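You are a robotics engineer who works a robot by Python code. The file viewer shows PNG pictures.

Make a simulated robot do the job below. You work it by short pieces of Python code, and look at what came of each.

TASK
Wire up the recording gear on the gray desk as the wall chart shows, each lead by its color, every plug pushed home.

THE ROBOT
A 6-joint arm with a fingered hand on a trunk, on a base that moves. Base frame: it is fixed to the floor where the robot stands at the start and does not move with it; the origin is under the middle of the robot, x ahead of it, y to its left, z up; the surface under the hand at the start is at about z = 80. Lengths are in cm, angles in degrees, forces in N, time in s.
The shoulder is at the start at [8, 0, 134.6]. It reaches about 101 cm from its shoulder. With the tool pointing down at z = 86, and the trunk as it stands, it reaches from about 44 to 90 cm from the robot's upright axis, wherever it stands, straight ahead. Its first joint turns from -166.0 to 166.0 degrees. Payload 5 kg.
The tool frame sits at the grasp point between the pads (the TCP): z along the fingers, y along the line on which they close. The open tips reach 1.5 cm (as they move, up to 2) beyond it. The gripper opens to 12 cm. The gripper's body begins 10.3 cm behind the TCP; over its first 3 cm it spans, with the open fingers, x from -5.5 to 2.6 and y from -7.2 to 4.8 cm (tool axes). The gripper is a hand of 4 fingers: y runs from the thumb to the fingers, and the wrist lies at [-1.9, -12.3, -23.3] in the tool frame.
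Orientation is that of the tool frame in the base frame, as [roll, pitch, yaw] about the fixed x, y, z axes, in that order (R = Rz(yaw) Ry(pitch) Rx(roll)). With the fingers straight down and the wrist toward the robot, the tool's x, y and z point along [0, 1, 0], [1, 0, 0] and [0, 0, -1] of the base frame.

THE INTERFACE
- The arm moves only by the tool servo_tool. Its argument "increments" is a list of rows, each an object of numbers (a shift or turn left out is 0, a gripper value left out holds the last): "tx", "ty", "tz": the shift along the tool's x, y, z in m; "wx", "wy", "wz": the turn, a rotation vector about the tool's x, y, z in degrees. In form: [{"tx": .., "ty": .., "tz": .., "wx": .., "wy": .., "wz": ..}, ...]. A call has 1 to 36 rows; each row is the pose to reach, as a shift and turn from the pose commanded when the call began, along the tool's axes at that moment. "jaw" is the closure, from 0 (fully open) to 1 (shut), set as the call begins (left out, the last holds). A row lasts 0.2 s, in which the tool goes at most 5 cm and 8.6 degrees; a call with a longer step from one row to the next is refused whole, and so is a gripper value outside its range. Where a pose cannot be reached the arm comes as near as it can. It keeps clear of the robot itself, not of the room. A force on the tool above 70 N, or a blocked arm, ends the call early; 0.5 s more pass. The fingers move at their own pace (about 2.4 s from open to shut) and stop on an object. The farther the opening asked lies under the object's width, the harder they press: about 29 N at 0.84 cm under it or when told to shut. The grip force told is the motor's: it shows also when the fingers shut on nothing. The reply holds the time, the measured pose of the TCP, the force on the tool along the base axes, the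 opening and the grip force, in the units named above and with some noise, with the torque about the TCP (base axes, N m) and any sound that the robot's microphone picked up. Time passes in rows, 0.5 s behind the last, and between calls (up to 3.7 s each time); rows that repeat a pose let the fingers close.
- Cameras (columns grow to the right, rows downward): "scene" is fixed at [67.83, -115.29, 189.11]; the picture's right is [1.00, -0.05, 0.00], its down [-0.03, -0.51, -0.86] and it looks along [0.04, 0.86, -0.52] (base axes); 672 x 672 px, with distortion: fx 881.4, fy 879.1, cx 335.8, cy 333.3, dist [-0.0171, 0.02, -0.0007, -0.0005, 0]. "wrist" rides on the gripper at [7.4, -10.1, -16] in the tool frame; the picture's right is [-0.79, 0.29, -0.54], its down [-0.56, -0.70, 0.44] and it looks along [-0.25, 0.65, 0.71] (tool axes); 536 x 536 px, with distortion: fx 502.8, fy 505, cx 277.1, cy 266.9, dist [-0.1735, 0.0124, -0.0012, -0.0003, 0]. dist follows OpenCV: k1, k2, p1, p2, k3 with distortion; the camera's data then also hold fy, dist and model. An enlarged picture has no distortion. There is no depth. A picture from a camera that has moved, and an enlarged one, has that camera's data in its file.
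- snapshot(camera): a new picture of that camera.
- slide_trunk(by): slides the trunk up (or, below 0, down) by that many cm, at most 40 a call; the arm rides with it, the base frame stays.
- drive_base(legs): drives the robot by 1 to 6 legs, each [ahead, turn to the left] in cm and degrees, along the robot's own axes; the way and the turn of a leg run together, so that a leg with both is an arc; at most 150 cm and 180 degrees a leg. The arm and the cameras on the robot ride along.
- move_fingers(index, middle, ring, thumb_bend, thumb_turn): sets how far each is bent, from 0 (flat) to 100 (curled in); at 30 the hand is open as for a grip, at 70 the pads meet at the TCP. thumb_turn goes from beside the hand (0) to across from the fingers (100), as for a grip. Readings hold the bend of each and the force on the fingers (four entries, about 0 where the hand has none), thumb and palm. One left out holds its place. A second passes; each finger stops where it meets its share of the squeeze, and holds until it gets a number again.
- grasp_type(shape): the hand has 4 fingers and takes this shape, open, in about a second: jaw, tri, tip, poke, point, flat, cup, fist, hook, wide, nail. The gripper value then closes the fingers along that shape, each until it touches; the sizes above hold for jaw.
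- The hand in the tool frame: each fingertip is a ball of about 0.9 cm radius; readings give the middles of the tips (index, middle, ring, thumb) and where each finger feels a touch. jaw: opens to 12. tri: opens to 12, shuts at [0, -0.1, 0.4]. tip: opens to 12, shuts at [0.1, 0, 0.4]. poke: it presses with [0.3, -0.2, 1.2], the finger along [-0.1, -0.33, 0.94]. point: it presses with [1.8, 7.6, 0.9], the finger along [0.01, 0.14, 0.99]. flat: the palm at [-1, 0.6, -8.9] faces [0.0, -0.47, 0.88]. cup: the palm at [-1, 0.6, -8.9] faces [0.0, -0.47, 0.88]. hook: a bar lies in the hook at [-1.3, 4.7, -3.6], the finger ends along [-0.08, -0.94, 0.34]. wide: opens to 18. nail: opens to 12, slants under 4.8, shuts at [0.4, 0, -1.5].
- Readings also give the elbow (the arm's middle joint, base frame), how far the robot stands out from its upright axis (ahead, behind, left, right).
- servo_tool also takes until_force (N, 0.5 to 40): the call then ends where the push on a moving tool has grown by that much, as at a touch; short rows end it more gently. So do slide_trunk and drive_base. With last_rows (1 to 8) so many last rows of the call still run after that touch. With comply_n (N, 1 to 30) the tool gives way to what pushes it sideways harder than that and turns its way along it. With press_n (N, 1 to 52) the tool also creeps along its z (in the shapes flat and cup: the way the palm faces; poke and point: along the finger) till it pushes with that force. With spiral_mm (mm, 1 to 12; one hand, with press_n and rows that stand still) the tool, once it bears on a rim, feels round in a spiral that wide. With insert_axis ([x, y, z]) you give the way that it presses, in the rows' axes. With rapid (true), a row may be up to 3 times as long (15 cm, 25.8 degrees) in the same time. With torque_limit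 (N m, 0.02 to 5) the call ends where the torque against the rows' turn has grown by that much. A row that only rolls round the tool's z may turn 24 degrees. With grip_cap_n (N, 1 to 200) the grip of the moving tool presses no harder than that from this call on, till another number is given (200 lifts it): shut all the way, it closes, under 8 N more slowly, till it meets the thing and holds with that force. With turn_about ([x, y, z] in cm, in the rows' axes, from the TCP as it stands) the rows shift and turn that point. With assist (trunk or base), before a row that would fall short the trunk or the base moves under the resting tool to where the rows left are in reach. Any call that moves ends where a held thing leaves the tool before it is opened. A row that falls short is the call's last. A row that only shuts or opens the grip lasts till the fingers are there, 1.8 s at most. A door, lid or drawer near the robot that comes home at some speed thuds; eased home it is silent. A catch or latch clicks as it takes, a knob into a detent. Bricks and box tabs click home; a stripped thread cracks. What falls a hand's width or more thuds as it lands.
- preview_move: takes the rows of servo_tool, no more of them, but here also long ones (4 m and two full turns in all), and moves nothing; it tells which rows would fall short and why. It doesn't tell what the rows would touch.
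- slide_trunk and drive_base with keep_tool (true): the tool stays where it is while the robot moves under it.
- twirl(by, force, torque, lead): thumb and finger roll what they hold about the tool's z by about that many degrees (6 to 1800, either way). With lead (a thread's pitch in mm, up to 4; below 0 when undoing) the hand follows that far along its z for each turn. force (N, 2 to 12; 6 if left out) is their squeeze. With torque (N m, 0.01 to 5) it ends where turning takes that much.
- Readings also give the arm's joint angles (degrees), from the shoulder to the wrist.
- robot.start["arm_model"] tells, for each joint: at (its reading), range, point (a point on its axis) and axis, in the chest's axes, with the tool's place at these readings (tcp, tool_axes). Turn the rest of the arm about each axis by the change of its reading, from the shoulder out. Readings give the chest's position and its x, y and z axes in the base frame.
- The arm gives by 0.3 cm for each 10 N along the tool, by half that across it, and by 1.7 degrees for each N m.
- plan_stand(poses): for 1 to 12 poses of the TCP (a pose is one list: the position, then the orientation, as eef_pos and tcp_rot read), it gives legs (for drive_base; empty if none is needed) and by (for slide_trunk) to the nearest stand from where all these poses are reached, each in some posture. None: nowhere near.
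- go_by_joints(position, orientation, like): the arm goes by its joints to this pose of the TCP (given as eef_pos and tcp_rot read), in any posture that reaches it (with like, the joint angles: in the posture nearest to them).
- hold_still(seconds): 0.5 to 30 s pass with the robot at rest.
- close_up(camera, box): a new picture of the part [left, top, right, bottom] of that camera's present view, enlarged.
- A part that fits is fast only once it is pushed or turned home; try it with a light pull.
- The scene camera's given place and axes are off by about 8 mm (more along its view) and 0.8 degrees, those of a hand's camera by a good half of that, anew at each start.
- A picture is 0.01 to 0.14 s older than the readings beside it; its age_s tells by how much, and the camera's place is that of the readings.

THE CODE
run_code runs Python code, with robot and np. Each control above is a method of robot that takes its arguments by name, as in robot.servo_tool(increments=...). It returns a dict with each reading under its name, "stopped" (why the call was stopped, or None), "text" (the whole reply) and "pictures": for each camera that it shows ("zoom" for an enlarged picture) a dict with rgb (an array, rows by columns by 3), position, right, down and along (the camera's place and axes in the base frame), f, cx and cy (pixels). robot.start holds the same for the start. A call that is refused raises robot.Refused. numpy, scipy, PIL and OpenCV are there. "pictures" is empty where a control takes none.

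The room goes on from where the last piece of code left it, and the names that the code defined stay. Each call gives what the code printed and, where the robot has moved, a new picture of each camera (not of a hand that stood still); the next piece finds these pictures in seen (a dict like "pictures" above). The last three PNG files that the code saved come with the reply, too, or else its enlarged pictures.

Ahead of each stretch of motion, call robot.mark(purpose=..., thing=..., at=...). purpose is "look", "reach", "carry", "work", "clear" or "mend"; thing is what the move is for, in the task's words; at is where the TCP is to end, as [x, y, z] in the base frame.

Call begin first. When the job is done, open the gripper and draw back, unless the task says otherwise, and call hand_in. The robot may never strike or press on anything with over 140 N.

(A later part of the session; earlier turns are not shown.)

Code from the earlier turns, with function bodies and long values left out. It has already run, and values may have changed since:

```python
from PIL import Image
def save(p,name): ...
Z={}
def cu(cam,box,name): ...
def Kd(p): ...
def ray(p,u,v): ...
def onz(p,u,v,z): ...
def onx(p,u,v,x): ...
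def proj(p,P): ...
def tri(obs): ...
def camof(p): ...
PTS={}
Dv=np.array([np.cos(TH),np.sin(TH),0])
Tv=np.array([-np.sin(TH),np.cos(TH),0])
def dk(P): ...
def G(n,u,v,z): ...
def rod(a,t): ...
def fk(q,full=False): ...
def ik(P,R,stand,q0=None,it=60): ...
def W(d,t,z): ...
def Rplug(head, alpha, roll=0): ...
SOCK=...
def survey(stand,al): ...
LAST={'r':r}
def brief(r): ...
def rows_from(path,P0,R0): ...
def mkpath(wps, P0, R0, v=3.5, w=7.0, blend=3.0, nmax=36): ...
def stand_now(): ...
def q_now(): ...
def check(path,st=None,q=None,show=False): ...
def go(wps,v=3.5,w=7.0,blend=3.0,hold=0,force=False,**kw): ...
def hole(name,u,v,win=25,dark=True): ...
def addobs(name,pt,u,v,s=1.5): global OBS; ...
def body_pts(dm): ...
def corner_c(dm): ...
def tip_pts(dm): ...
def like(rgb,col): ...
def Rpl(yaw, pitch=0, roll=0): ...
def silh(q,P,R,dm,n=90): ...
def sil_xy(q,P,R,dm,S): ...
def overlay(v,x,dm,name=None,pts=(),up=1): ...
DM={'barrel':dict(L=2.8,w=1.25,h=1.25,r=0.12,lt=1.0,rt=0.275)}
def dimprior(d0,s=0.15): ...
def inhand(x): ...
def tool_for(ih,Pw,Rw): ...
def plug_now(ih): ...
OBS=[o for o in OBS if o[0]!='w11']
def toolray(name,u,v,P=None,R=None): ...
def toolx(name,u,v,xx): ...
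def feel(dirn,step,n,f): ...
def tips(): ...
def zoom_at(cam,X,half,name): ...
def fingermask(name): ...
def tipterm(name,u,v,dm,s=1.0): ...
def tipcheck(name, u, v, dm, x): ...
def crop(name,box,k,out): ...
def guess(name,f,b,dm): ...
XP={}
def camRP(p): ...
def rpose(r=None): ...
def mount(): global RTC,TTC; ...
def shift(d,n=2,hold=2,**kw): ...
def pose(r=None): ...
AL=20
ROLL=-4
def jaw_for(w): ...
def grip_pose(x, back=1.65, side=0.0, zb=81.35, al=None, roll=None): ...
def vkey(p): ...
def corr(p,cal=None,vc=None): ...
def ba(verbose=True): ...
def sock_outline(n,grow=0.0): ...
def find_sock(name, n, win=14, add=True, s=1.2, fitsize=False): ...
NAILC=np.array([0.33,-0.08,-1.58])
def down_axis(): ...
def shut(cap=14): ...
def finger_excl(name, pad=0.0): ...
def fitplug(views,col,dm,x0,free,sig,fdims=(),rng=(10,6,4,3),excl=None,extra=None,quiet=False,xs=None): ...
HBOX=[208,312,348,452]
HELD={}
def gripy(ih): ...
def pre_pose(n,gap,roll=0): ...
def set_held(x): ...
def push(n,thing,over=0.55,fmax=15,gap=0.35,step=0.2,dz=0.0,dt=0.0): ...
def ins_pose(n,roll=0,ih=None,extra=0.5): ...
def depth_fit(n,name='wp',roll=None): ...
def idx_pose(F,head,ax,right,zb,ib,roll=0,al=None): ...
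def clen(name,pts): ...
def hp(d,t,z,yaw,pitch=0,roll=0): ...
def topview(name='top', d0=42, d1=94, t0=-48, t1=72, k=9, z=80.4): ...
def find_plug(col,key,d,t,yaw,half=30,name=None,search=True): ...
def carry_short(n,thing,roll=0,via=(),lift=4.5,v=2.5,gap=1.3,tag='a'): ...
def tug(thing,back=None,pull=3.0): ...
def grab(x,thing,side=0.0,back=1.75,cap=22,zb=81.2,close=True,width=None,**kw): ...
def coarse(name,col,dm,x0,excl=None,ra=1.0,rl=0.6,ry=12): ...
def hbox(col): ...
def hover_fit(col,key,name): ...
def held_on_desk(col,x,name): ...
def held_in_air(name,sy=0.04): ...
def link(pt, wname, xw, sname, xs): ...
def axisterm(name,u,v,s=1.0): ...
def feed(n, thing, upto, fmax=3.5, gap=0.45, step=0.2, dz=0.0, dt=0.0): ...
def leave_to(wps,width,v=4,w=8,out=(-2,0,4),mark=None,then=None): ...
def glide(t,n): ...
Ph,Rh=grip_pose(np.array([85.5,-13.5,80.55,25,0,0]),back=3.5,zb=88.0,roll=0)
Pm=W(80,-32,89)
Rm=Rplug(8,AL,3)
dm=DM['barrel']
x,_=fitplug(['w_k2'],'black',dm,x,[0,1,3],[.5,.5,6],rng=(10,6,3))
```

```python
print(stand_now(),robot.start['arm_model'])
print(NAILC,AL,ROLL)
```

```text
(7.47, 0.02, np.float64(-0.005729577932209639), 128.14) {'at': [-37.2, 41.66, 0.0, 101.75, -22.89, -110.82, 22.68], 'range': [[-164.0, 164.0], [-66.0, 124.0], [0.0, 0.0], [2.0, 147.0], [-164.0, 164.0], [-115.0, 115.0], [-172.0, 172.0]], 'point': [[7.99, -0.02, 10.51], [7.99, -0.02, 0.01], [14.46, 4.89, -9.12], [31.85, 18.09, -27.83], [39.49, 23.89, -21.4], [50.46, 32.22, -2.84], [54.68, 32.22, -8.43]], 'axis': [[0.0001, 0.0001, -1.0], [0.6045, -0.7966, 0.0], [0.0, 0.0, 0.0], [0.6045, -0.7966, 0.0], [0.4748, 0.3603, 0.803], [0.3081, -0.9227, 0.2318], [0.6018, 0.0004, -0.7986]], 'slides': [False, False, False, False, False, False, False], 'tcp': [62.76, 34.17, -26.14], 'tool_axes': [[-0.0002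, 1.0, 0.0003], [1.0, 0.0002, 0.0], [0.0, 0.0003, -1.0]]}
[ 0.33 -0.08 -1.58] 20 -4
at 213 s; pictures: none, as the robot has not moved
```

```python
def sock_pose(n,roll):
    x=np.array([90.0,dk(PTS[n])[1],83.43,0,0,0]);return grip_pose(x,1.75,0,83.8,roll=roll)
need={'CP':sock_pose('CP',-17),'C':sock_pose('C',10),'DD':sock_pose('DD',0),'POW':sock_pose('POW',16),'DATA':sock_pose('DATA',0),'LINE':sock_pose('LINE',-18),'R1':sock_pose('R1',-18),'MB':sock_pose('MB',0),'MG':sock_pose('MG',15),'MR':sock_pose('MR',30)}
for k,x in {'p1':(81.4,51,-8),'k2':(86,-13,20),'o1':(75.3,.5,45),'y2':(62.8,-5.6,104),'w1':(65.5,7,70),'g1':(69,27,120),'g2':(74,20,165),'r1':(77,34,90),'b1':(51.2,7.2,80)}.items():
    need[k]=grip_pose(np.array([x[0],x[1],80.55,x[2],0,0]),1.75,0,81,roll=0)
def solve(P,R,st):
    best=None
    sh=np.array([st[0]+8*np.cos(np.radians(st[2])),st[1]+8*np.sin(np.radians(st[2]))]);wr=P+R@np.array([-1.9,-12.3,-23.3]);a=-(np.degrees(np.arctan2(wr[1]-sh[1],wr[0]-sh[0]))-st[2])
    for j7 in(60,0,-60,120):
        q,e,ps=ik(P,R,st,[a,30,90,-20,-85,j7])
        if best is None or e<best[1]-0.05:best=(q,e,ps)
        if e<0.05:break
    return best
def mkst(d,t,hd,zc=128.1):
    p=W(d,t,0);return (p[0],p[1],hd+16.8,zc)
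for st_ in [(7.5,20,0),(10,22,0),(10,26,0),(8,16,90),(10,18,90)]:
    print('stand',st_);st=mkst(*st_)
    for k,(P,R) in need.items():
        q,e,ps=solve(P,R,st);print('  ',k,q.round(0),round(e,1),'elbow',dk(ps[2]).round(0),'wr',dk(ps[4]).round(0))
```

```text
0. 99.]
   C [ 18.  47.  53. -21. -75.  81.] 0.0 elbow [ 46.  10. 103.] wr [ 79.  -1. 105.]
   DD [ -1.  40.  63. -37. -85.  95.] 0.0 elbow [45. 20. 99.] wr [ 79.  21. 103.]
   POW [ -3.  41.  66. -23. -91.  98.] 0.0 elbow [ 45.  21. 100.] wr [ 79.  23. 106.]
   DATA [-12.  43.  58. -40. -90. 105.] 0.0 elbow [ 45.  26. 101.] wr [ 79.  33. 103.]
   LINE [-20.  50.  37. -58. -89. 116.] 0.0 elbow [ 47.  31. 105.] wr [79. 43. 99.]
   R1 [-30.  57.  24. -56. -91. 126.] 2.5 elbow [ 49.  39. 114.] wr [ 76.  54. 100.]
   MB [-31.  62.  21. -40. -87. 131.] 2.4 elbow [ 49.  40. 117.] wr [ 76.  57. 104.]
   MG [-33.  62.  24. -27. -83. 134.] 3.0 elbow [ 48.  42. 117.] wr [ 76.  59. 107.]
   MR [-35.  73.   2. -16. -65. 141.] 4.1 elbow [ 47.  42. 115.] wr [ 75.  61. 108.]
   p1 [-38.  58.  24. -38. -96. 143.] 1.5 elbow [ 46.  44. 114.] wr [ 70.  63. 101.]
   k2 [ 24.  36.  66. -15. -63.  54.] 0.0 elbow [40.  9. 98.] wr [ 71.  -5. 101.]
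   o1 [ 24.  16.  99.   2. -73.  28.] 0.0 elbow [29. 14. 90.] wr [ 59.   1. 101.]
   y2 [  46.   26.   82.   42. -100.  -42.] 0.0 elbow [30.  5. 93.] wr [ 54. -20. 101.]
   w1 [ 29.   6. 112.  22. -83.   2.] 0.0 elbow [22. 16. 88.] wr [ 50.   1. 101.]
   g1 [ 10.  19.  95.  37. -92. -25.] 0.0 elbow [32. 17. 91.] wr [ 64.  11. 101.]
   g2 [  13.   51.   38.   39. -103.  -77.] 0.0 elbow [ 49.  13. 105.] wr [ 82.   5. 101.]
   r1 [ -3.  19.  95.  14. -74.  11.] 0.0 elbow [32. 21. 91.] wr [ 65.  23. 101.]
   b1 [ 45.  -6. 126.  35. -95. -18.] 0.0 elbow [15. 20. 87.] wr [ 37.  -2. 101.]
stand (10, 22, 0)
   CP [ 20.  42.  51. -49. -61.  86.] 0.0 elbow [ 47.  12. 101.] wr [79.  0. 99.]
   C [ 21.  44.  60. -20. -78.  78.] 0.0 elbow [ 47.  11. 101.] wr [ 79.  -1. 105.]
   DD [  1.  36.  71. -37. -87.  91.] 0.0 elbow [45. 21. 97.] wr [ 79.  21. 103.]
   POW [ -1.  37.  74. -22. -93.  96.] 0.0 elbow [45. 22. 98.] wr [ 79.  23. 106.]
   DATA [-10.  38.  68. -40. -93. 101.] 0.0 elbow [45. 27. 98.] wr [ 79.  33. 103.]
   LINE [-19.  42.  52. -58. -92. 109.] 0.0 elbow [ 46.  32. 100.] wr [79. 43. 99.]
   R1 [-29.  61.  13. -57. -90. 131.] 0.3 elbow [ 51.  40. 113.] wr [78. 56. 99.]
   MB [-31.  64.  15. -41. -86. 133.] 0.0 elbow [ 51.  42. 114.] wr [ 79.  59. 103.]
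   MG [-33.  65.  18. -28. -82. 136.] 0.7 elbow [ 51.  44. 118.] wr [ 78.  61. 106.]
   MR [-35.  73.   2. -17. -66. 141.] 1.6 elbow [ 50.  44. 115.] wr [ 77.  63. 107.]
   p1 [ -38.   54.   31.  -39. -101.  141.] 0.0 elbow [ 46.  44. 107.] wr [ 72.  65. 101.]
   k2 [ 27.  34.  70. -13. -64.  51.] 0.0 elbow [41. 10. 96.] wr [ 71.  -5. 101.]
   o1 [ 27.  14. 102.   4. -74.  25.] 0.0 elbow [30. 16. 89.] wr [ 59.   1. 101.]
   y2 [  49.   26.   83.   43. -103.  -44.] 0.0 elbow [32.  6. 93.] wr [ 54. -20. 101.]
   w1 [ 34.   4. 114.  24. -84.  -2.] 0.0 elbow [24. 18. 88.] wr [ 50.   1. 101.]
   g1 [ 13.  16.  99.  38. -95. -26.] 0.0 elbow [32. 19. 90.] wr [ 64.  11. 101.]
   g2 [  15.   46.   48.   39. -108.  -75.] 0.0 elbow [ 49.  14. 102.] wr [ 82.   5. 101.]
   r1 [ -1.  15. 100.  16. -77.   9.] 0.0 elbow [32. 22. 90.] wr [ 65.  23. 101.]
   b1 [ 51.  -7. 126.  37. -98. -22.] 0.0 elbow [17. 23. 87.] wr [ 37.  -2. 101.]
stand (10, 26, 0)
   CP [ 23.  46.  44. -49. -56.  86.] 0.0 elbow [ 47.  13. 103.] wr [79.  0. 99.]
   C [ 24.  47.  54. -19. -74.  75.] 0.0 elbow [ 47.  13. 103.] wr [ 79.  -1. 105.]
   DD [  5.  36.  70. -35. -84.  88.] 0.0 elbow [45. 24. 98.] wr [ 79.  21. 103.]
   POW [  3.  37.  73. -21. -92.  92.] 0.0 elbow [45. 25. 98.] wr [ 79.  23. 106.]
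   DATA [ -7.  37.  69. -39. -91.  97.] 0.0 elbow [45. 29. 98.] wr [ 79.  33. 103.]
   LINE [-16.  39.  57. -58. -90. 106.] 0.0 elbow [46. 34. 99.] wr [79. 43. 99.]
   R1 [-26.  51.  33. -58. -94. 121.] 0.0 elbow [ 49.  41. 106.] wr [79. 56. 99.]
   MB [-28.  53.  38. -41. -93. 123.] 0.0 elbow [ 49.  43. 107.] wr [ 79.  59. 103.]
   MG [-30.  57.  33. -28. -88. 130.] 0.0 elbow [ 49.  44. 109.] wr [ 79.  62. 106.]
   MR [-32.  63.  22. -16. -77. 136.] 0.0 elbow [ 50.  46. 113.] wr [ 79.  64. 107.]
   p1 [ -36.   47.   46.  -40. -105.  134.] 0.0 elbow [ 44.  45. 103.] wr [ 72.  65. 101.]
   k2 [ 31.  37.  64. -11. -61.  48.] 0.0 elbow [42. 12. 98.] wr [ 71.  -5. 101.]
   o1 [ 31.  16.  98.   7. -74.  21.] 0.0 elbow [31. 18. 90.] wr [ 59.   1. 101.]
   y2 [  52.   31.   75.   43. -102.  -48.] 0.0 elbow [33.  7. 95.] wr [ 54. -20. 101.]
   w1 [ 38.   7. 110.  27. -85.  -6.] 0.0 elbow [25. 20. 88.] wr [ 50.   1. 101.]
   g1 [ 18.  17.  97.  39. -97. -30.] 0.0 elbow [33. 21. 90.] wr [ 64.  11. 101.]
   g2 [  18.   48.   43.   38. -108.  -79.] 0.0 elbow [ 49.  16. 104.] wr [ 82.   5. 101.]
   r1 [  4.  15. 100.  19. -78.   5.] 0.0 elbow [32. 25. 90.] wr [ 65.  23. 101.]
   b1 [  55.   -2.  122.   39. -100.  -25.] 0.0 elbow [19. 24. 87.] wr [ 37.  -2. 101.]
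stand (8, 16, 90)
   CP [110.  63.  11. -59. -44. 105.] 4.4 elbow [ 42.  12. 109.] wr [ 73.   1. 100.]
   C [110.  61.  26. -22. -59.  85.] 2.6 elbow [ 45.  11. 116.] wr [ 76.   0. 105.]
   DD [ 93.  61.  20. -40. -66. 106.] 0.0 elbow [ 46.  22. 112.] wr [ 79.  21. 103.]
   POW [ 91.  58.  31. -23. -74. 102.] 0.0 elbow [ 45.  24. 110.] wr [ 79.  23. 106.]
   DATA [ 83.  65.  12. -42. -69. 117.] 0.2 elbow [ 46.  29. 115.] wr [ 78.  33. 103.]
   LINE [ 75.  67.   2. -60. -73. 128.] 2.9 elbow [ 44.  33. 111.] wr [ 75.  42. 100.]
   R1 [ 66.  68.   2. -56. -78. 132.] 6.1 elbow [ 42.  39. 112.] wr [ 72.  53. 101.]
   MB [ 64.  68.   8. -40. -76. 131.] 5.8 elbow [ 42.  40. 112.] wr [ 72.  55. 105.]
   MG [ 62.  70.   9. -27. -71. 133.] 6.5 elbow [ 42.  42. 113.] wr [ 71.  57. 107.]
   MR [ 60.  74.   2. -15. -62. 135.] 7.5 elbow [ 42.  43. 116.] wr [ 71.  60. 108.]
   p1 [ 58.  58.  26. -38. -89. 137.] 3.7 elbow [ 41.  44. 114.] wr [ 68.  61. 102.]
   k2 [115.  59.  21. -20. -42.  62.] 0.0 elbow [ 41.   8. 110.] wr [ 71.  -5. 101.]
   o1 [114.  27.  81.   3. -67.  27.] 0.0 elbow [28. 15. 94.] wr [ 59.   1. 101.]
   y2 [134.  40.  59.  41. -91. -47.] 0.0 elbow [29.  4. 99.] wr [ 54. -20. 101.]
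   w1 [119.  17.  97.  22. -79.   0.] 0.0 elbow [22. 16. 90.] wr [ 50.   1. 101.]
   g1 [103.  30.  76.  38. -88. -31.] 0.0 elbow [31. 19. 95.] wr [ 64.  11. 101.]
   g2 [104.  60.  21.  36. -96. -83.] 4.5 elbow [ 46.  14. 116.] wr [ 76.   7. 103.]
   r1 [ 91.  29.  78.  18. -70.   5.] 0.0 elbow [31. 23. 94.] wr [ 65.  23. 101.]
   b1 [131.   5. 114.  33. -92. -16.] 0.0 elbow [13. 19. 88.] wr [ 37.  -2. 101.]
stand (10, 18, 90)
   CP [111.  58.  22. -53. -48.  96.] 3.5 elbow [ 46.  12. 114.] wr [ 75.   1. 100.]
   C [111.  72.   2. -25. -48.  89.] 1.9 elbow [ 46.  12. 114.] wr [ 77.  -0. 106.]
   DD [ 94.  53.  38. -37. -72.  98.] 0.0 elbow [ 45.  23. 107.] wr [ 79.  21. 103.]
   POW [ 92.  52.  44. -22. -79.  98.] 0.0 elbow [ 44.  25. 106.] wr [ 79.  23. 106.]
   DATA [ 84.  53.  37. -40. -78. 107.] 0.0 elbow [ 45.  30. 107.] wr [ 79.  33. 103.]
   LINE [ 76.  57.  23. -59. -79. 118.] 1.2 elbow [ 47.  35. 113.] wr [77. 42. 99.]
   R1 [ 67.  67.   2. -57. -79. 132.] 4.2 elbow [ 44.  41. 112.] wr [ 74.  54. 100.]
   MB [ 65.  71.   2. -41. -74. 133.] 3.9 elbow [ 45.  42. 114.] wr [ 74.  56. 105.]
   MG [ 63.  73.   2. -28. -69. 134.] 4.4 elbow [ 44.  44. 115.] wr [ 74.  59. 107.]
   MR [ 61.  73.   2. -15. -63. 135.] 5.3 elbow [ 44.  45. 115.] wr [ 73.  61. 108.]
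   p1 [ 58.  68.   2. -39. -83. 145.] 2.3 elbow [ 42.  46. 112.] wr [ 70.  63. 102.]
   k2 [117.  54.  31. -17. -47.  57.] 0.0 elbow [ 41.  10. 107.] wr [ 71.  -5. 101.]
   o1 [117.  26.  83.   5. -68.  25.] 0.0 elbow [29. 16. 93.] wr [ 59.   1. 101.]
   y2 [136.  40.  59.  41. -93. -49.] 0.0 elbow [30.  5. 99.] wr [ 54. -20. 101.]
   w1 [122.  16.  98.  24. -80.  -2.] 0.0 elbow [23. 18. 90.] wr [ 50.   1. 101.]
   g1 [105.  28.  80.  38. -91. -32.] 0.0 elbow [32. 20. 94.] wr [ 64.  11. 101.]
   g2 [106.  62.  17.  36. -95. -86.] 3.6 elbow [ 48.  15. 117.] wr [ 78.   6. 102.]
   r1 [ 93.  26.  83.  19. -72.   3.] 0.0 elbow [31. 25. 93.] wr [ 65.  23. 101.]
   b1 [136.   5. 114.  35. -94. -19.] 0.0 elbow [15. 21. 88.] wr [ 37.  -2. 101.]
at 213 s; pictures: none, as the robot has not moved
```

```python
P,R=pose()
zoom_at('scene',P+R@[-1.5,2,-4],42,'s_hand')
q=corr(Z['s_hand']);im=Z['s_hand']['rgb'].copy()
im=np.ascontiguousarray(im)
import cv2
# grid on the plane x=-4.5 (outer side of ring finger) in tool frame
for y in range(-2,7):
    for z in range(-10,0):
        u,v=proj(q,P+R@np.array([-4.3,y,z]))[0];cv2.circle(im,(int(u),int(v)),2,(255,255,0),-1)
        if y%2==0 and z%2==0:cv2.putText(im,'%d,%d'%(y,z),(int(u)+3,int(v)),0,0.35,(0,255,255),1)
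for i in range(4):
    u,v=proj(q,P+R@np.array(LAST['r']['fingertips'][i]))[0];cv2.circle(im,(int(u),int(v)),4,(255,0,0),-1)
Image.fromarray(im).save('s_hand_g.png');print(LAST['r']['fingertips'],LAST['r']['bend'])
print('view dir in tool',R.T@((P-q['position'])/np.linalg.norm(P-q['position'])))
```

```text
[[0.44, 2.02, -1.52], [-1.11, -0.38, -5.61], [-3.35, -0.79, -6.58], [0.26, -2.06, -1.65]] [72.0, 93.0, 95.0, 48.0, 100.0]
view dir in tool [ 0.32 -0.51  0.8 ]
at 213 s; pictures: s_hand.png, s_hand_g.png
```

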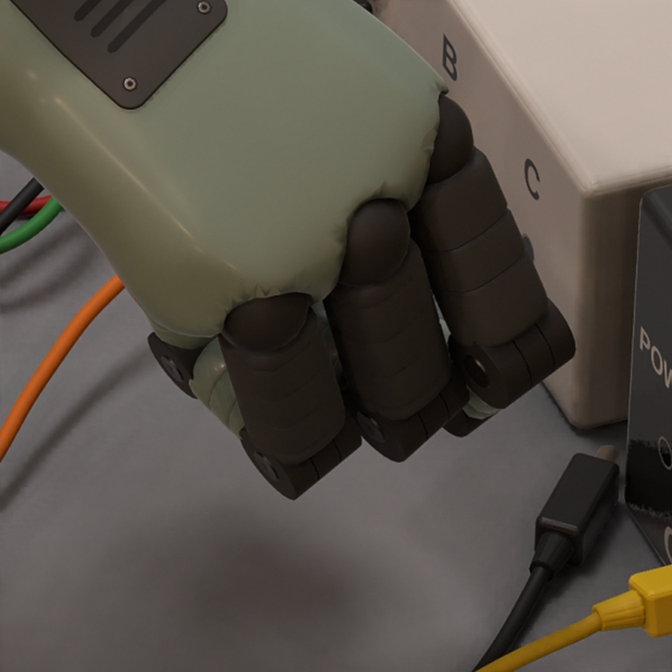

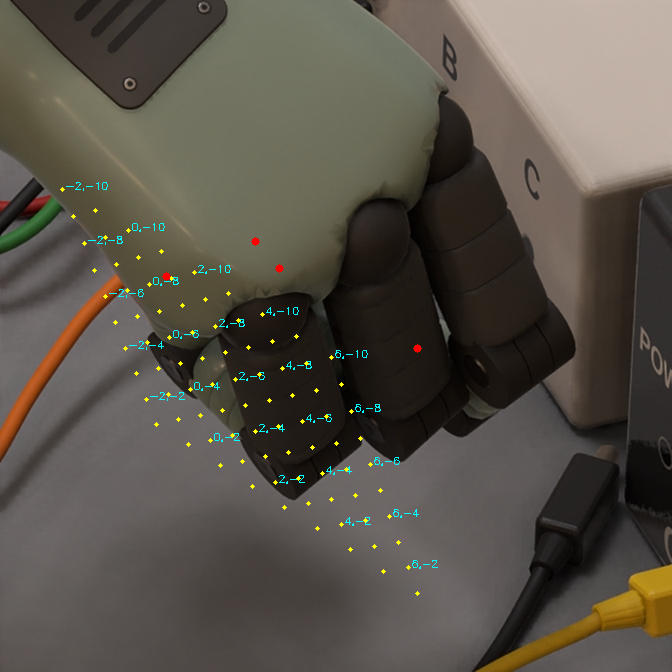

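```python
x=XP['k2'];F=W(*x[:3])
Rn=Rplug(28,10,-18)
def at_tip(c,R,ib):return c-R@np.array(ib),R
c0=F+Rpl(x[3])@[-3.35,-1.45,0];print(dk(c0))
ib=[0.39,0.1,0.35]
c=c0.copy();c[2]=81.0;Pn,_=at_tip(c,Rn,ib)
for nm,p in {'cam':[7.4,-10.1,-16],'wrist':[-1.9,-12.3,-23.3],'midk':[-1.3,4.2,-3.3],'ringk':[-3.5,3.1,-3.2],'thumb':[0,-6.7,-4],'body':[2.6,4.8,-10.3],'body2':[2.9,3,-8]}.items():print(nm,dk(Pn+Rn@np.array(p)))
print(check([(Pn,Rn)]))
robot.mark(purpose='reach',thing='black lead',at=[float(a) for a in Pn])
r=brief(robot.grasp_type(shape='poke'));print(r['fingertips'],r['bend'])
ib=r['fingertips'][0]
c=c0.copy();c[2]=83.2;Ph,_=at_tip(c-0.2*Dv,Rn,ib)
r=go([(Ph,Rn)],v=1.5,w=6,hold=1,until_force=5);tips()
zoom_at('scene',W(87,-17,82),40,'s_n');zoom_at('wrist',W(87.3,-17,81.3),120,'w_n')
```

```text
[ 87.63 -17.78  80.55]
cam [84.15 -2.58 94.32]
wrist [73.15 -4.11 98.94]
midk [ 86.95 -21.4   85.41]
ringk [ 84.63 -21.62  84.61]
thumb [ 82.97 -11.46  82.91]
body [ 88.44 -18.61  92.79]
body2 [ 88.57 -17.37  90.13]
(np.float64(0.0037653350072304258), np.float64(21.575035632873032), array([-17.13,  31.02,  71.65, -44.98, -68.52,  67.99]))
t 214.5 stop: None | DTz [ 82.32 -15.07  86.45] rot [-179.9, -19.9, 41.7] | F(DTz) [-0.12 -0.38  0.4 ] w 0.01 gf 0.0 q [-12.9, 27.6, 0.0, 92.6, -23.3, -85.5, 62.5]
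[[0.35, 0.39, 0.38], [-1.24, -0.36, -5.19], [-3.38, -0.87, -5.91], [1.22, -0.11, -4.73]] [71.0, 91.0, 92.0, 100.0, 96.0]
t 217.3 stop: None | DTz [ 86.95 -17.61  83.35] rot [161.7, -9.5, 48.0] | F(DTz) [-0.33  0.31 -1.2 ] w 0.01 gf 0.0 q [-17.4, 31.1, 0.0, 75.0, -44.3, -71.0, 65.7]
   > joints allow a turn about the tool's z of: [60.0, -160.0]
tips [[87.43, -17.55, 82.99], [85.94, -15.92, 87.96]] [0.41, 0.11, 0.41] [0.81, -0.38, -4.99] [0.1, 0.0, 0.0, 0.1, 0.0, 0.0]
at 217 s; pictures: scene, wrist, s_n.png, w_n.png
```

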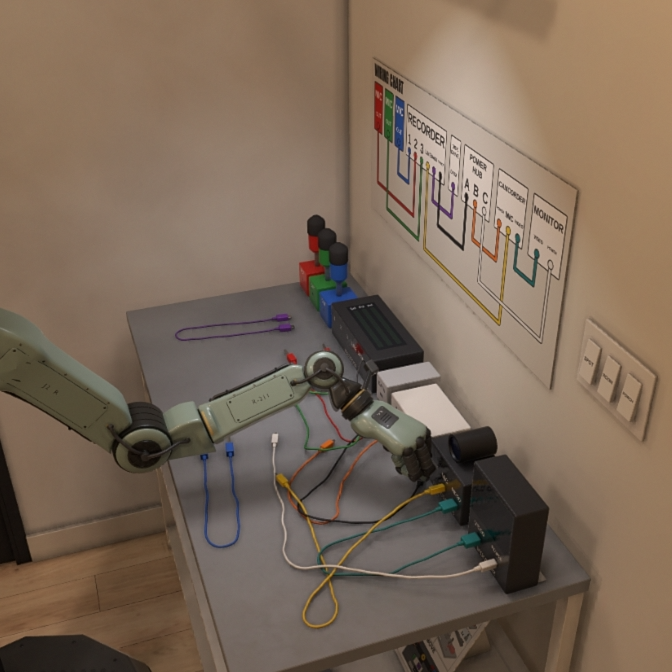

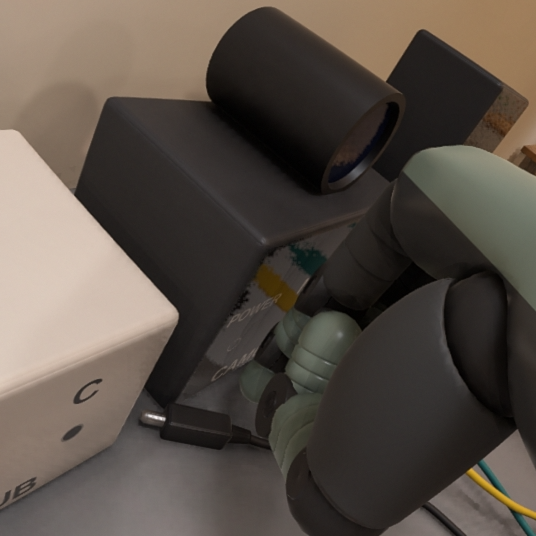

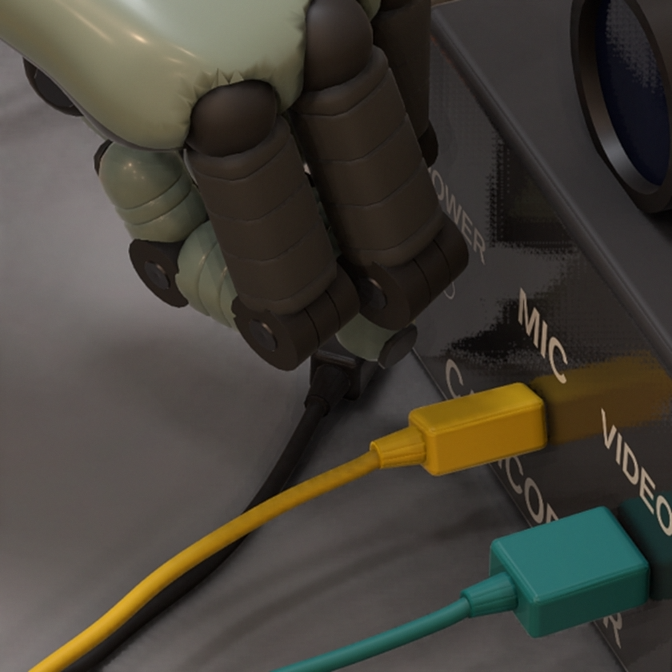

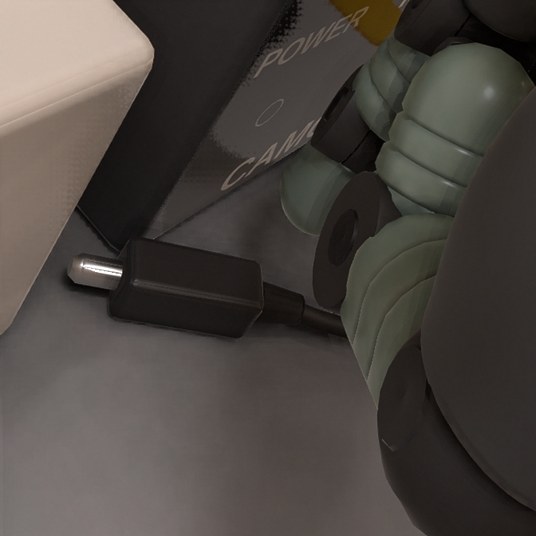

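```python
ib=LAST['r']['fingertips'][0]
wp=[at_tip(W(87.55,-17.85,81.05),Rn,ib),at_tip(W(86.0,-16.8,81.0),Rn,ib),at_tip(W(83.2,-13.6,81.0),Rn,ib)]
robot.mark(purpose='work',thing='black lead, away from the camcorder',at=[float(a) for a in wp[-1][0]])
r=go(wp,v=0.6,w=5,blend=0.3,until_force=6);tips()
zoom_at('scene',W(85,-15,81),40,'s_n');zoom_at('wrist',W(86,-15,80.6),130,'w_n')
```

```text
t 221.1 stop: None | DTz [ 82.7  -13.64  81.4 ] rot [161.6, -9.6, 48.0] | F(DTz) [-0.68 -0.53 -0.2 ] w 0.01 gf 0.0 q [-21.6, 24.5, 0.0, 82.6, -46.2, -74.5, 67.9]
   > joints allow a turn about the tool's z of: [100.0, -200.0]
tips [[83.15, -13.57, 81.11], [81.64, -11.94, 86.07]] [0.41, 0.11, 0.41] [0.81, -0.38, -4.99] [0.1, 0.0, 0.1, 0.0, 0.0, 0.0]
at 221 s; pictures: scene, wrist, s_n.png, w_n.png
```

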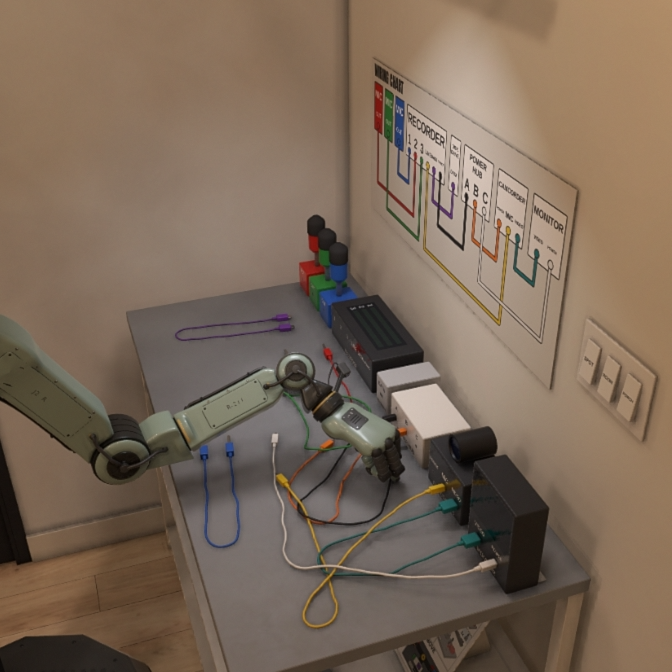

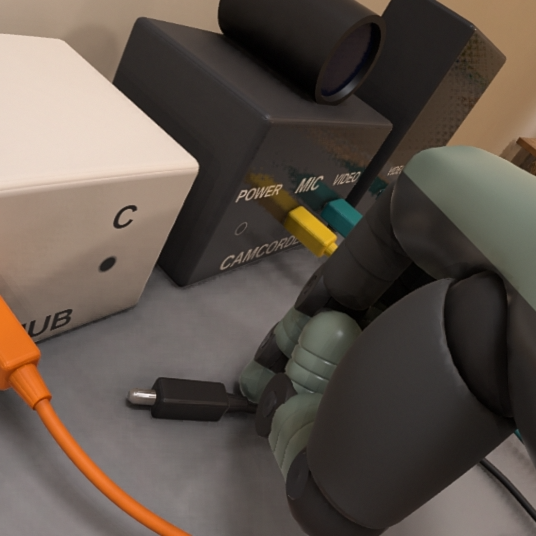

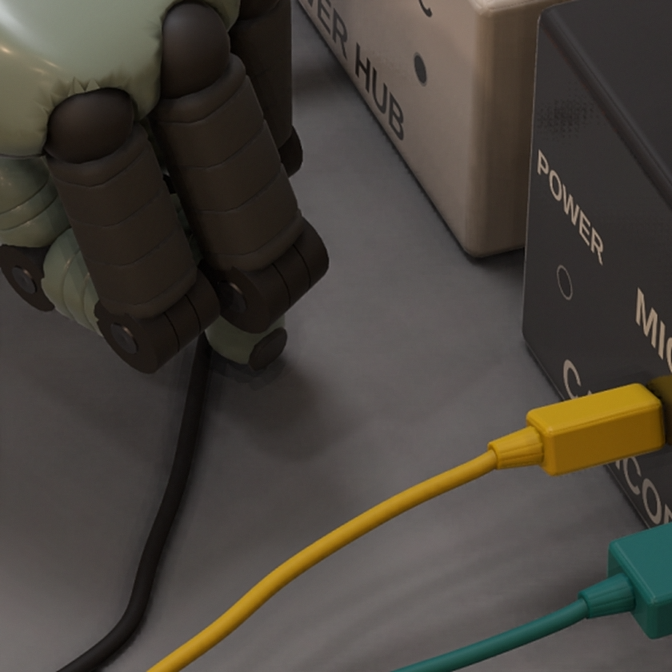

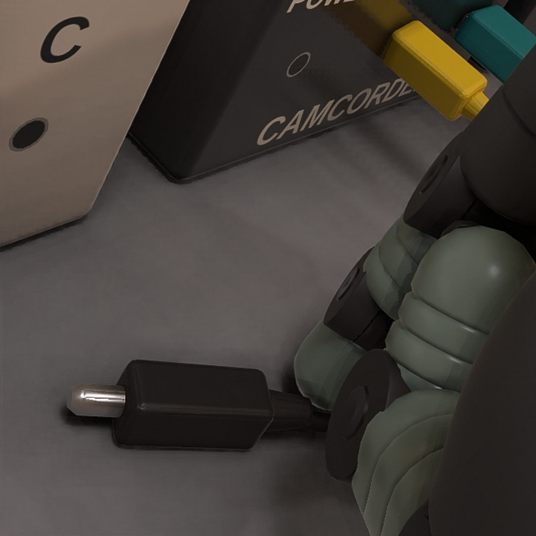

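```python
dm=DM['barrel']
x=coarse('w_n','black',dm,np.array([84.7,-10.0,80.55,48,0,0]));x,_=fitplug(['w_n'],'black',dm,x,[0,1,3],[.5,.5,6],rng=(10,6,3));XP['k2']=x;overlay('w_n',x,dm)
for n in('C','CP'):
    zoom_at('wrist',PTS[n],45,'w_%s_n'%n);find_sock('w_%s_n'%n,n)
old={n:dk(PTS[n]) for n in PTS}
ba()
for n in SOCK:
    if n in PTS:print(n,old[n],dk(PTS[n]),len([o for o in OBS if o[1]==n]))
```

```text
fit [84.93 -9.39 80.55 55.98  0.    0.  ] {} n [79] med 0.74 sd [0.02, 0.02, 0.67]
w_C_n C score 1.06 shift 8.3 20.8 [282.3 292. ]
w_CP_n CP score 0.71 shift 9.5 13.5 [282.6 284.8]
cal {'scene': array([-0.33, -0.82,  0.26,  0.77, -0.61, -0.09]), 'wrist': array([-0.11,  0.03, -0.14,  0.15, -0.55, -0.12])} rms 0.36 viewcorr rms [0.02 0.02 0.02 0.02 0.03 0.01]
MR [89.23 63.48 83.43] [89.24 63.48 83.44] 1
MG [89.23 54.99 83.43] [89.24 54.97 83.44] 2
MB [89.22 46.48 83.43] [89.23 46.47 83.44] 3
R1 [89.23 38.35 83.43] [89.23 38.33 83.44] 1
R2 [89.23 33.95 83.43] [89.23 33.93 83.44] 1
R3 [89.23 29.55 83.43] [89.23 29.53 83.44] 1
LINE [89.23 25.16 83.43] [89.22 25.13 83.43] 2
DATA [89.23 20.96 83.43] [89.22 20.94 83.43] 2
POW [89.23 16.76 83.43] [89.22 16.74 83.44] 2
DD [89.23  8.54 83.43] [89.22  8.52 83.43] 2
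A [89.23  0.57 83.43] [89.21  0.55 83.43] 5
B [89.24 -4.43 83.43] [89.21 -4.46 83.43] 5
C [89.24 -9.45 83.43] [89.21 -9.46 83.43] 7
CP [ 89.24 -17.38  83.43] [ 89.2  -17.4   83.44] 4
CM [ 89.23 -21.99  83.43] [ 89.2  -22.    83.44] 3
CV [ 89.24 -26.6   83.43] [ 89.2  -26.6   83.44] 3
MV [ 89.23 -35.53  83.43] [ 89.19 -35.52  83.44] 2
MP [ 89.24 -41.52  83.43] [ 89.19 -41.51  83.44] 1
at 221 s; pictures: w_n_o.png, w_C_n.png, w_CP_n.png
```

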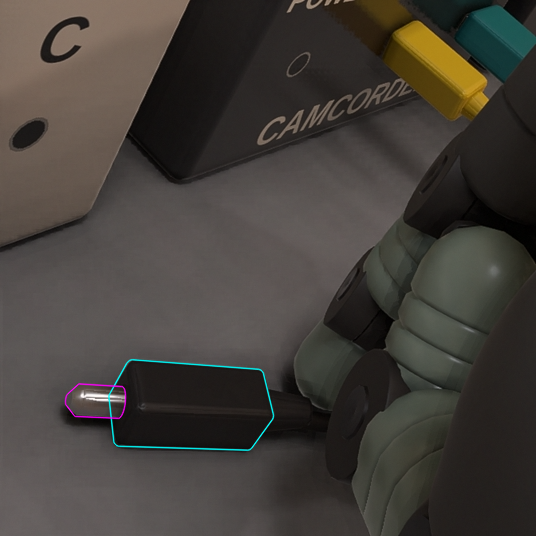

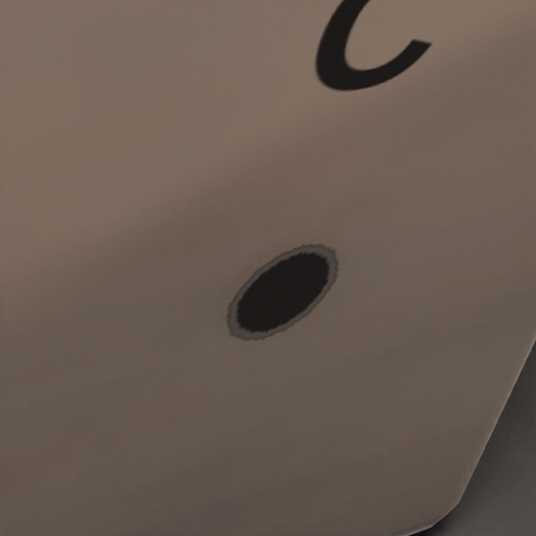

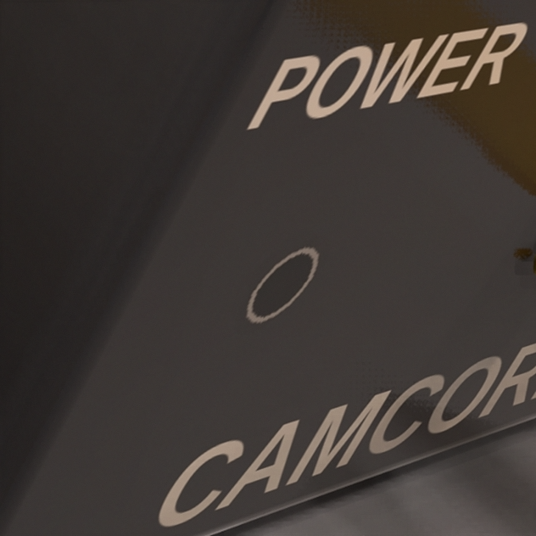

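```python
Pt=W(68,18,94);Rt=Rplug(5,AL,0)
st0=stand_now();b0=np.array(LAST['r']['robot x, y, heading']) if 'robot x, y, heading' in LAST['r'] else None
print([k for k in LAST['r'].keys()],b0)
bt=W(10.5,27.0,0)[:2];dv=bt-np.array(st0[:2]);a1=np.degrees(np.arctan2(dv[1],dv[0]));print('turn',a1,'dist',np.linalg.norm(dv),'turn back',16.8-a1)
sts=[(st0[0],st0[1],h,st0[3]) for h in np.linspace(0,a1,8)]+[(st0[0]+dv[0]*s,st0[1]+dv[1]*s,a1,st0[3]) for s in np.linspace(0,1,5)]+[(bt[0],bt[1],h,st0[3]) for h in np.linspace(a1,16.8,6)]
q=solve(Pt,Rt,sts[0])[0]
for s in sts:
    q,e,ps=ik(Pt,Rt,s,q);print(np.round(s,0),q.round(0),round(e,2),dk(ps[2]).round(0))
```

```text
['stopped', 'text', 'time_s', 'eef_pos', 'tcp_rot', 'ft_force', 'wrist_torque', 'gripper_width', 'gripper_force', 'shape', 'bend', 'finger forces', 'fingertips', 'joint angles', 'elbow', "joints allow a turn about the tool's z of", 'trunk travel left (down, up)', 'robot x, y, heading', 'stands out', 'chest position', 'chest axes', 'pictures'] [ 7.48 -0.17 -0.1 ]
turn 100.23967164632187 dist 29.31943807407741 turn back -83.43967164632187
[  7.   0.   0. 128.] [ -56.   34.   97.  -52. -115.   97.] 5.55 [35. 12. 96.]
[  7.   0.  14. 128.] [ -40.   32.  100.  -53. -115.   95.] 5.6 [35. 13. 96.]
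[  7.   0.  29. 128.] [ -24.   31.  102.  -53. -115.   93.] 5.31 [35. 14. 95.]
[  7.   0.  43. 128.] [  -7.   30.  103.  -52. -115.   91.] 4.74 [34. 14. 95.]
[  7.   0.  57. 128.] [   9.   30.  103.  -51. -115.   90.] 3.95 [34. 15. 95.]
[  7.   0.  72. 128.] [  26.   31.  102.  -50. -115.   90.] 3.0 [33. 16. 95.]
[  7.   0.  86. 128.] [  42.   32.   99.  -49. -115.   90.] 1.96 [32. 17. 96.]
[  7.   0. 100. 128.] [  58.   34.   96.  -48. -115.   90.] 0.88 [31. 17. 96.]
[  7.   0. 100. 128.] [  58.   34.   96.  -48. -115.   90.] 0.88 [31. 17. 96.]
[  6.   7. 100. 128.] [  65.   30.  104.  -46. -115.   83.] 0.1 [31. 21. 95.]
[  5.  14. 100. 128.] [  73.   27.  109.  -43. -113.   77.] 0.01 [31. 24. 94.]
[  4.  22. 100. 128.] [  81.   25.  112.  -39. -110.   71.] 0.0 [31. 28. 93.]
[  2.  29. 100. 128.] [  90.   24.  113.  -34. -107.   66.] 0.0 [32. 32. 93.]
[  2.  29. 100. 128.] [  90.   24.  113.  -34. -107.   66.] 0.0 [32. 32. 93.]
[  2.  29.  84. 128.] [  73.   22.  118.  -34. -109.   65.] 0.0 [32. 32. 92.]
[  2.  29.  67. 128.] [  55.   20.  122.  -36. -111.   65.] 0.0 [33. 32. 91.]
[  2.  29.  50. 128.] [  36.   18.  124.  -37. -112.   65.] 0.0 [33. 31. 91.]
[  2.  29.  33. 128.] [  17.   17.  126.  -39. -114.   66.] 0.0 [34. 29. 90.]
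[  2.  29.  17. 128.] [  -4.   17.  127.  -41. -115.   68.] 0.28 [34. 28. 90.]
at 221 s; pictures: none, as the robot has not moved
```

```python
Pt=W(72,13,90);Rt=Rplug(15,30,0)
q=solve(Pt,Rt,sts[0])[0];worst=0
for s in sts:
    q,e,ps=ik(Pt,Rt,s,q);worst=max(worst,e);print(np.round(s,0),q.round(0),round(e,2),dk(ps[2]).round(0))
assert worst<0.1
P0,R0=pose()
robot.mark(purpose='clear',thing='black lead',at=[float(a) for a in Pt])
r=go([(P0+0.4*Dv-0.3*Tv+[0,0,6],R0),(Pt,Rt)],v=4,w=7,blend=2.5)
r=brief(robot.grasp_type(shape='nail'))
```

```text
[  7.   0.   0. 128.] [ -49.   22.  104.  -46. -105.   96.] 0.0 [31.  6. 92.]
[  7.   0.  14. 128.] [ -33.   21.  107.  -45. -104.   95.] 0.0 [31.  7. 91.]
[  7.   0.  29. 128.] [ -16.   20.  109.  -44. -103.   93.] 0.0 [30.  8. 91.]
[  7.   0.  43. 128.] [   0.   19.  109.  -43. -102.   91.] 0.0 [30.  9. 91.]
[  7.   0.  57. 128.] [  17.   20.  109.  -42. -101.   90.] 0.0 [29. 10. 91.]
[  7.   0.  72. 128.] [ 34.  21. 107. -40. -99.  89.] 0.0 [29. 11. 91.]
[  7.   0.  86. 128.] [ 50.  22. 104. -39. -97.  89.] 0.0 [28. 12. 92.]
[  7.   0. 100. 128.] [ 65.  24. 101. -39. -96.  89.] 0.0 [27. 12. 93.]
[  7.   0. 100. 128.] [ 65.  24. 101. -39. -96.  89.] 0.0 [27. 12. 93.]
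[  6.   7. 100. 128.] [ 73.  21. 106. -34. -94.  82.] 0.01 [27. 16. 92.]
[  5.  14. 100. 128.] [ 82.  19. 109. -29. -91.  76.] 0.01 [27. 21. 91.]
[  4.  22. 100. 128.] [ 91.  19. 110. -24. -88.  69.] 0.0 [27. 25. 91.]
[  2.  29. 100. 128.] [100.  20. 109. -18. -85.  63.] 0.0 [28. 30. 91.]
[  2.  29. 100. 128.] [100.  20. 109. -18. -85.  63.] 0.0 [28. 30. 91.]
[  2.  29.  84. 128.] [ 84.  17. 113. -17. -87.  62.] 0.0 [29. 30. 90.]
[  2.  29.  67. 128.] [ 66.  14. 117. -18. -88.  63.] 0.0 [29. 29. 90.]
[  2.  29.  50. 128.] [ 48.  12. 120. -19. -89.  63.] 0.0 [29. 28. 89.]
[  2.  29.  33. 128.] [ 28.  10. 123. -21. -91.  65.] 0.0 [29. 27. 89.]
[  2.  29.  17. 128.] [  8.   9. 124. -23. -92.  67.] 0.0 [29. 25. 89.]
t 223.7 stop: None | DTz [71.97 12.83 90.18] rot [-179.9, -29.9, 31.8] | F(DTz) [-0.08 -0.6   0.5 ] w 0.01 gf 0.1 q [-48.8, 22.3, 0.0, 104.7, -45.6, -104.7, 96.0]
   > joints allow a turn about the tool's z of: [10.0, -200.0]
t 224.6 stop: None | DTz [72.  12.8 90.2] rot [-179.9, -29.9, 31.9] | F(DTz) [ 0.02 -0.63  1.4 ] w 10.96 gf 0.0 q [-48.7, 22.4, 0.0, 104.8, -45.5, -104.7, 95.9]
at 225 s; pictures: scene, wrist
```

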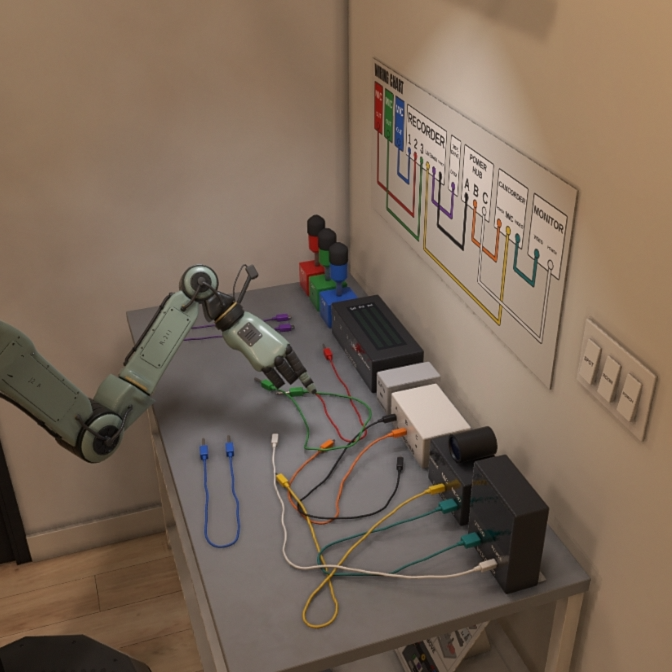

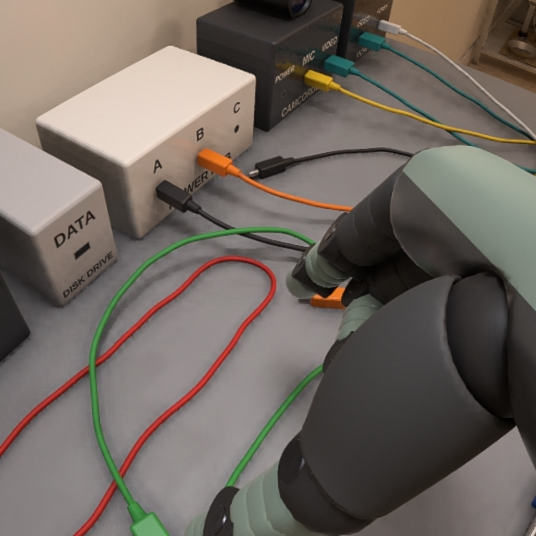

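```python
for n in('DD','C'):
    zoom_at('wrist',PTS[n],45,'w_%s_t'%n);find_sock('w_%s_t'%n,n)
robot.mark(purpose='reach',thing='purple lead',at=[float(a) for a in pose()[0]])
r=brief(robot.drive_base(legs=[[0,100.3],[29.3,0],[0,-83.4]],keep_tool=True))
print(r['robot x, y, heading'],dk(np.r_[r['robot x, y, heading'][:2],0]),r['stands out'],r['chest position'])
```

```text
w_DD_t DD score 1.22 shift -12.0 -3.7 [263.7 267.8]
w_C_t C score 1.24 shift -11.1 -6.0 [263. 272.]
t 260.0 stop: None | DTz [71.85 11.96 90.16] rot [-179.8, -29.9, 30.9] | F(DTz) [-1.43  0.12  0.  ] w 11.27 gf 0.0 q [8.8, 9.7, 0.0, 124.1, -22.9, -92.5, 66.8]
[2.25, 29.36, 16.0] [10.64 27.46  0.  ] [64.6, 29.6, 33.8, 33.8] [2.34, 29.05, 128.2]
at 260 s; pictures: scene, wrist, w_DD_t.png, w_C_t.png
```

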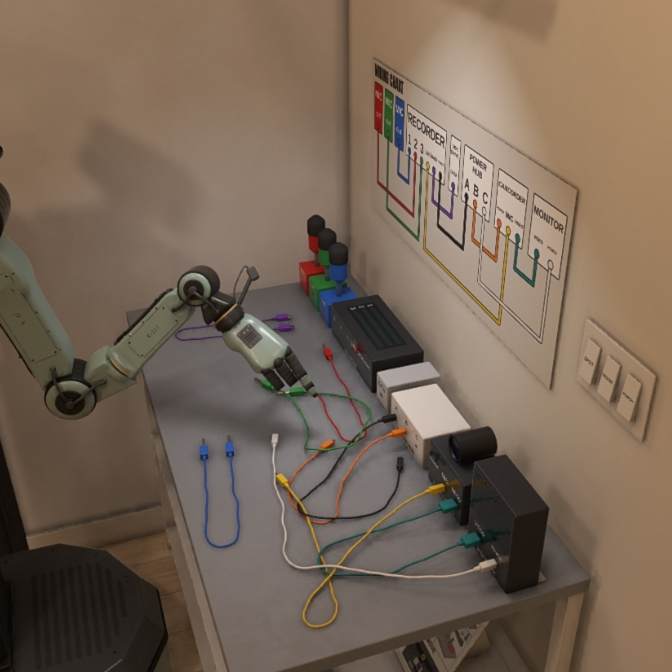

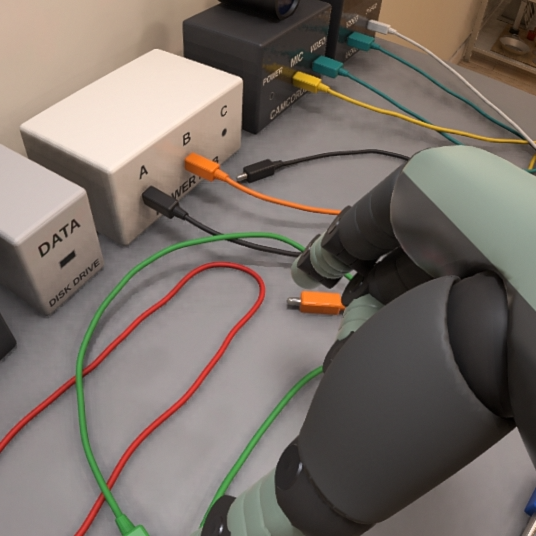

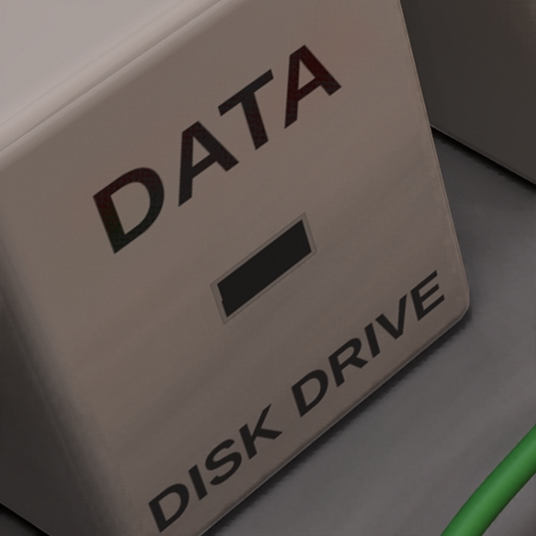

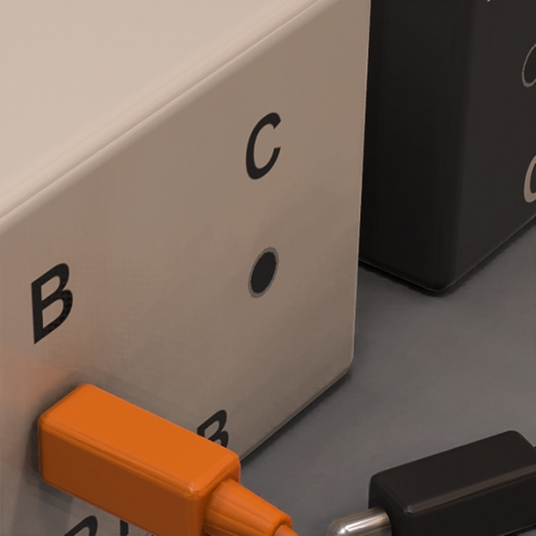

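```python
for n in('DD','C','CP'):
    zoom_at('wrist',PTS[n],45,'w_%s_u'%n);find_sock('w_%s_u'%n,n,win=24,add=False)
print(XP.get('p1'),XP.get('p2'))
topview()
print(HBOX)
```

```text
w_DD_u DD score 1.25 shift -23.1 -8.3 [255.6 260.1]
w_C_u C score 1.26 shift -16.8 -10.2 [255.5 266.2]
w_CP_u CP score 0.68 shift -16.2 -8.0 [255.2 269.9]
[81.49 51.04 80.52 -7.6   0.    0.  ] [80.73 46.08 80.52 -7.88  0.    0.  ]
[208, 312, 348, 452]
at 265 s; pictures: w_C_u.png, w_CP_u.png, top.png
```

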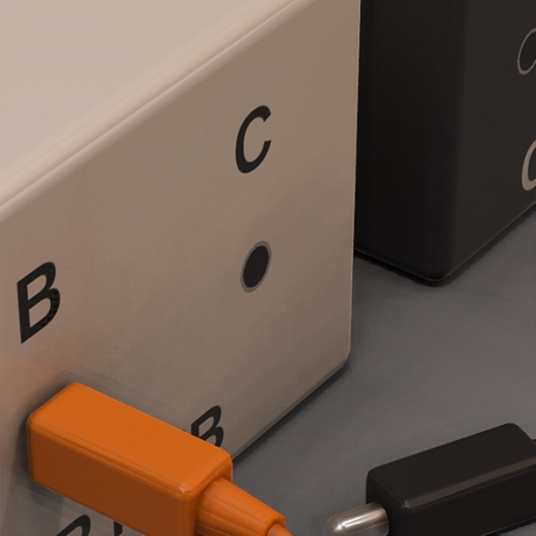

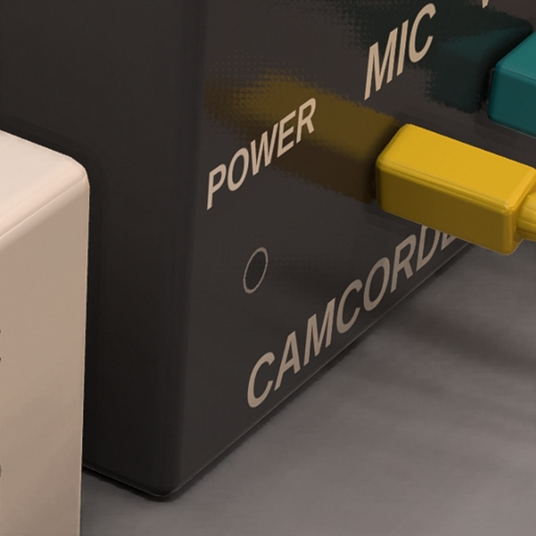

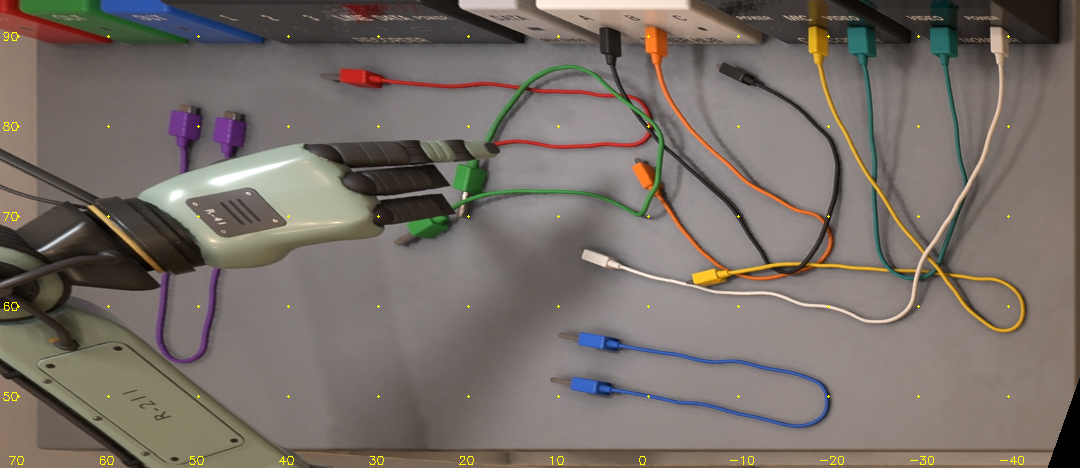

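```python
for n in('DD','C','CP'):find_sock('w_%s_u'%n,n,win=24,add=True)
ba()
cu('scene',[0,440,224,664],'s_wall')
cu('scene',[240,170,400,330],'s_wall2')
print([ (n,dk(PTS[n])) for n in('DD','DATA','C','CP')])
```

```text
w_DD_u DD score 1.25 shift -23.1 -8.3 [255.6 260.1]
w_C_u C score 1.26 shift -16.8 -10.2 [255.5 266.2]
w_CP_u CP score 0.68 shift -16.2 -8.0 [255.2 269.9]
cal {'scene': array([-0.31, -0.8 ,  0.36,  0.82, -0.52, -0.02]), 'wrist': array([-0.17,  0.24, -0.05,  0.12, -0.61, -0.03])} rms 0.42 viewcorr rms [0.03 0.04 0.02 0.03 0.03 0.01]
[('DD', array([89.28,  8.44, 83.44])), ('DATA', array([89.31, 20.84, 83.44])), ('C', array([89.25, -9.56, 83.44])), ('CP', array([ 89.22, -17.5 ,  83.45]))]
at 267 s; pictures: s_wall.png, s_wall2.png
```

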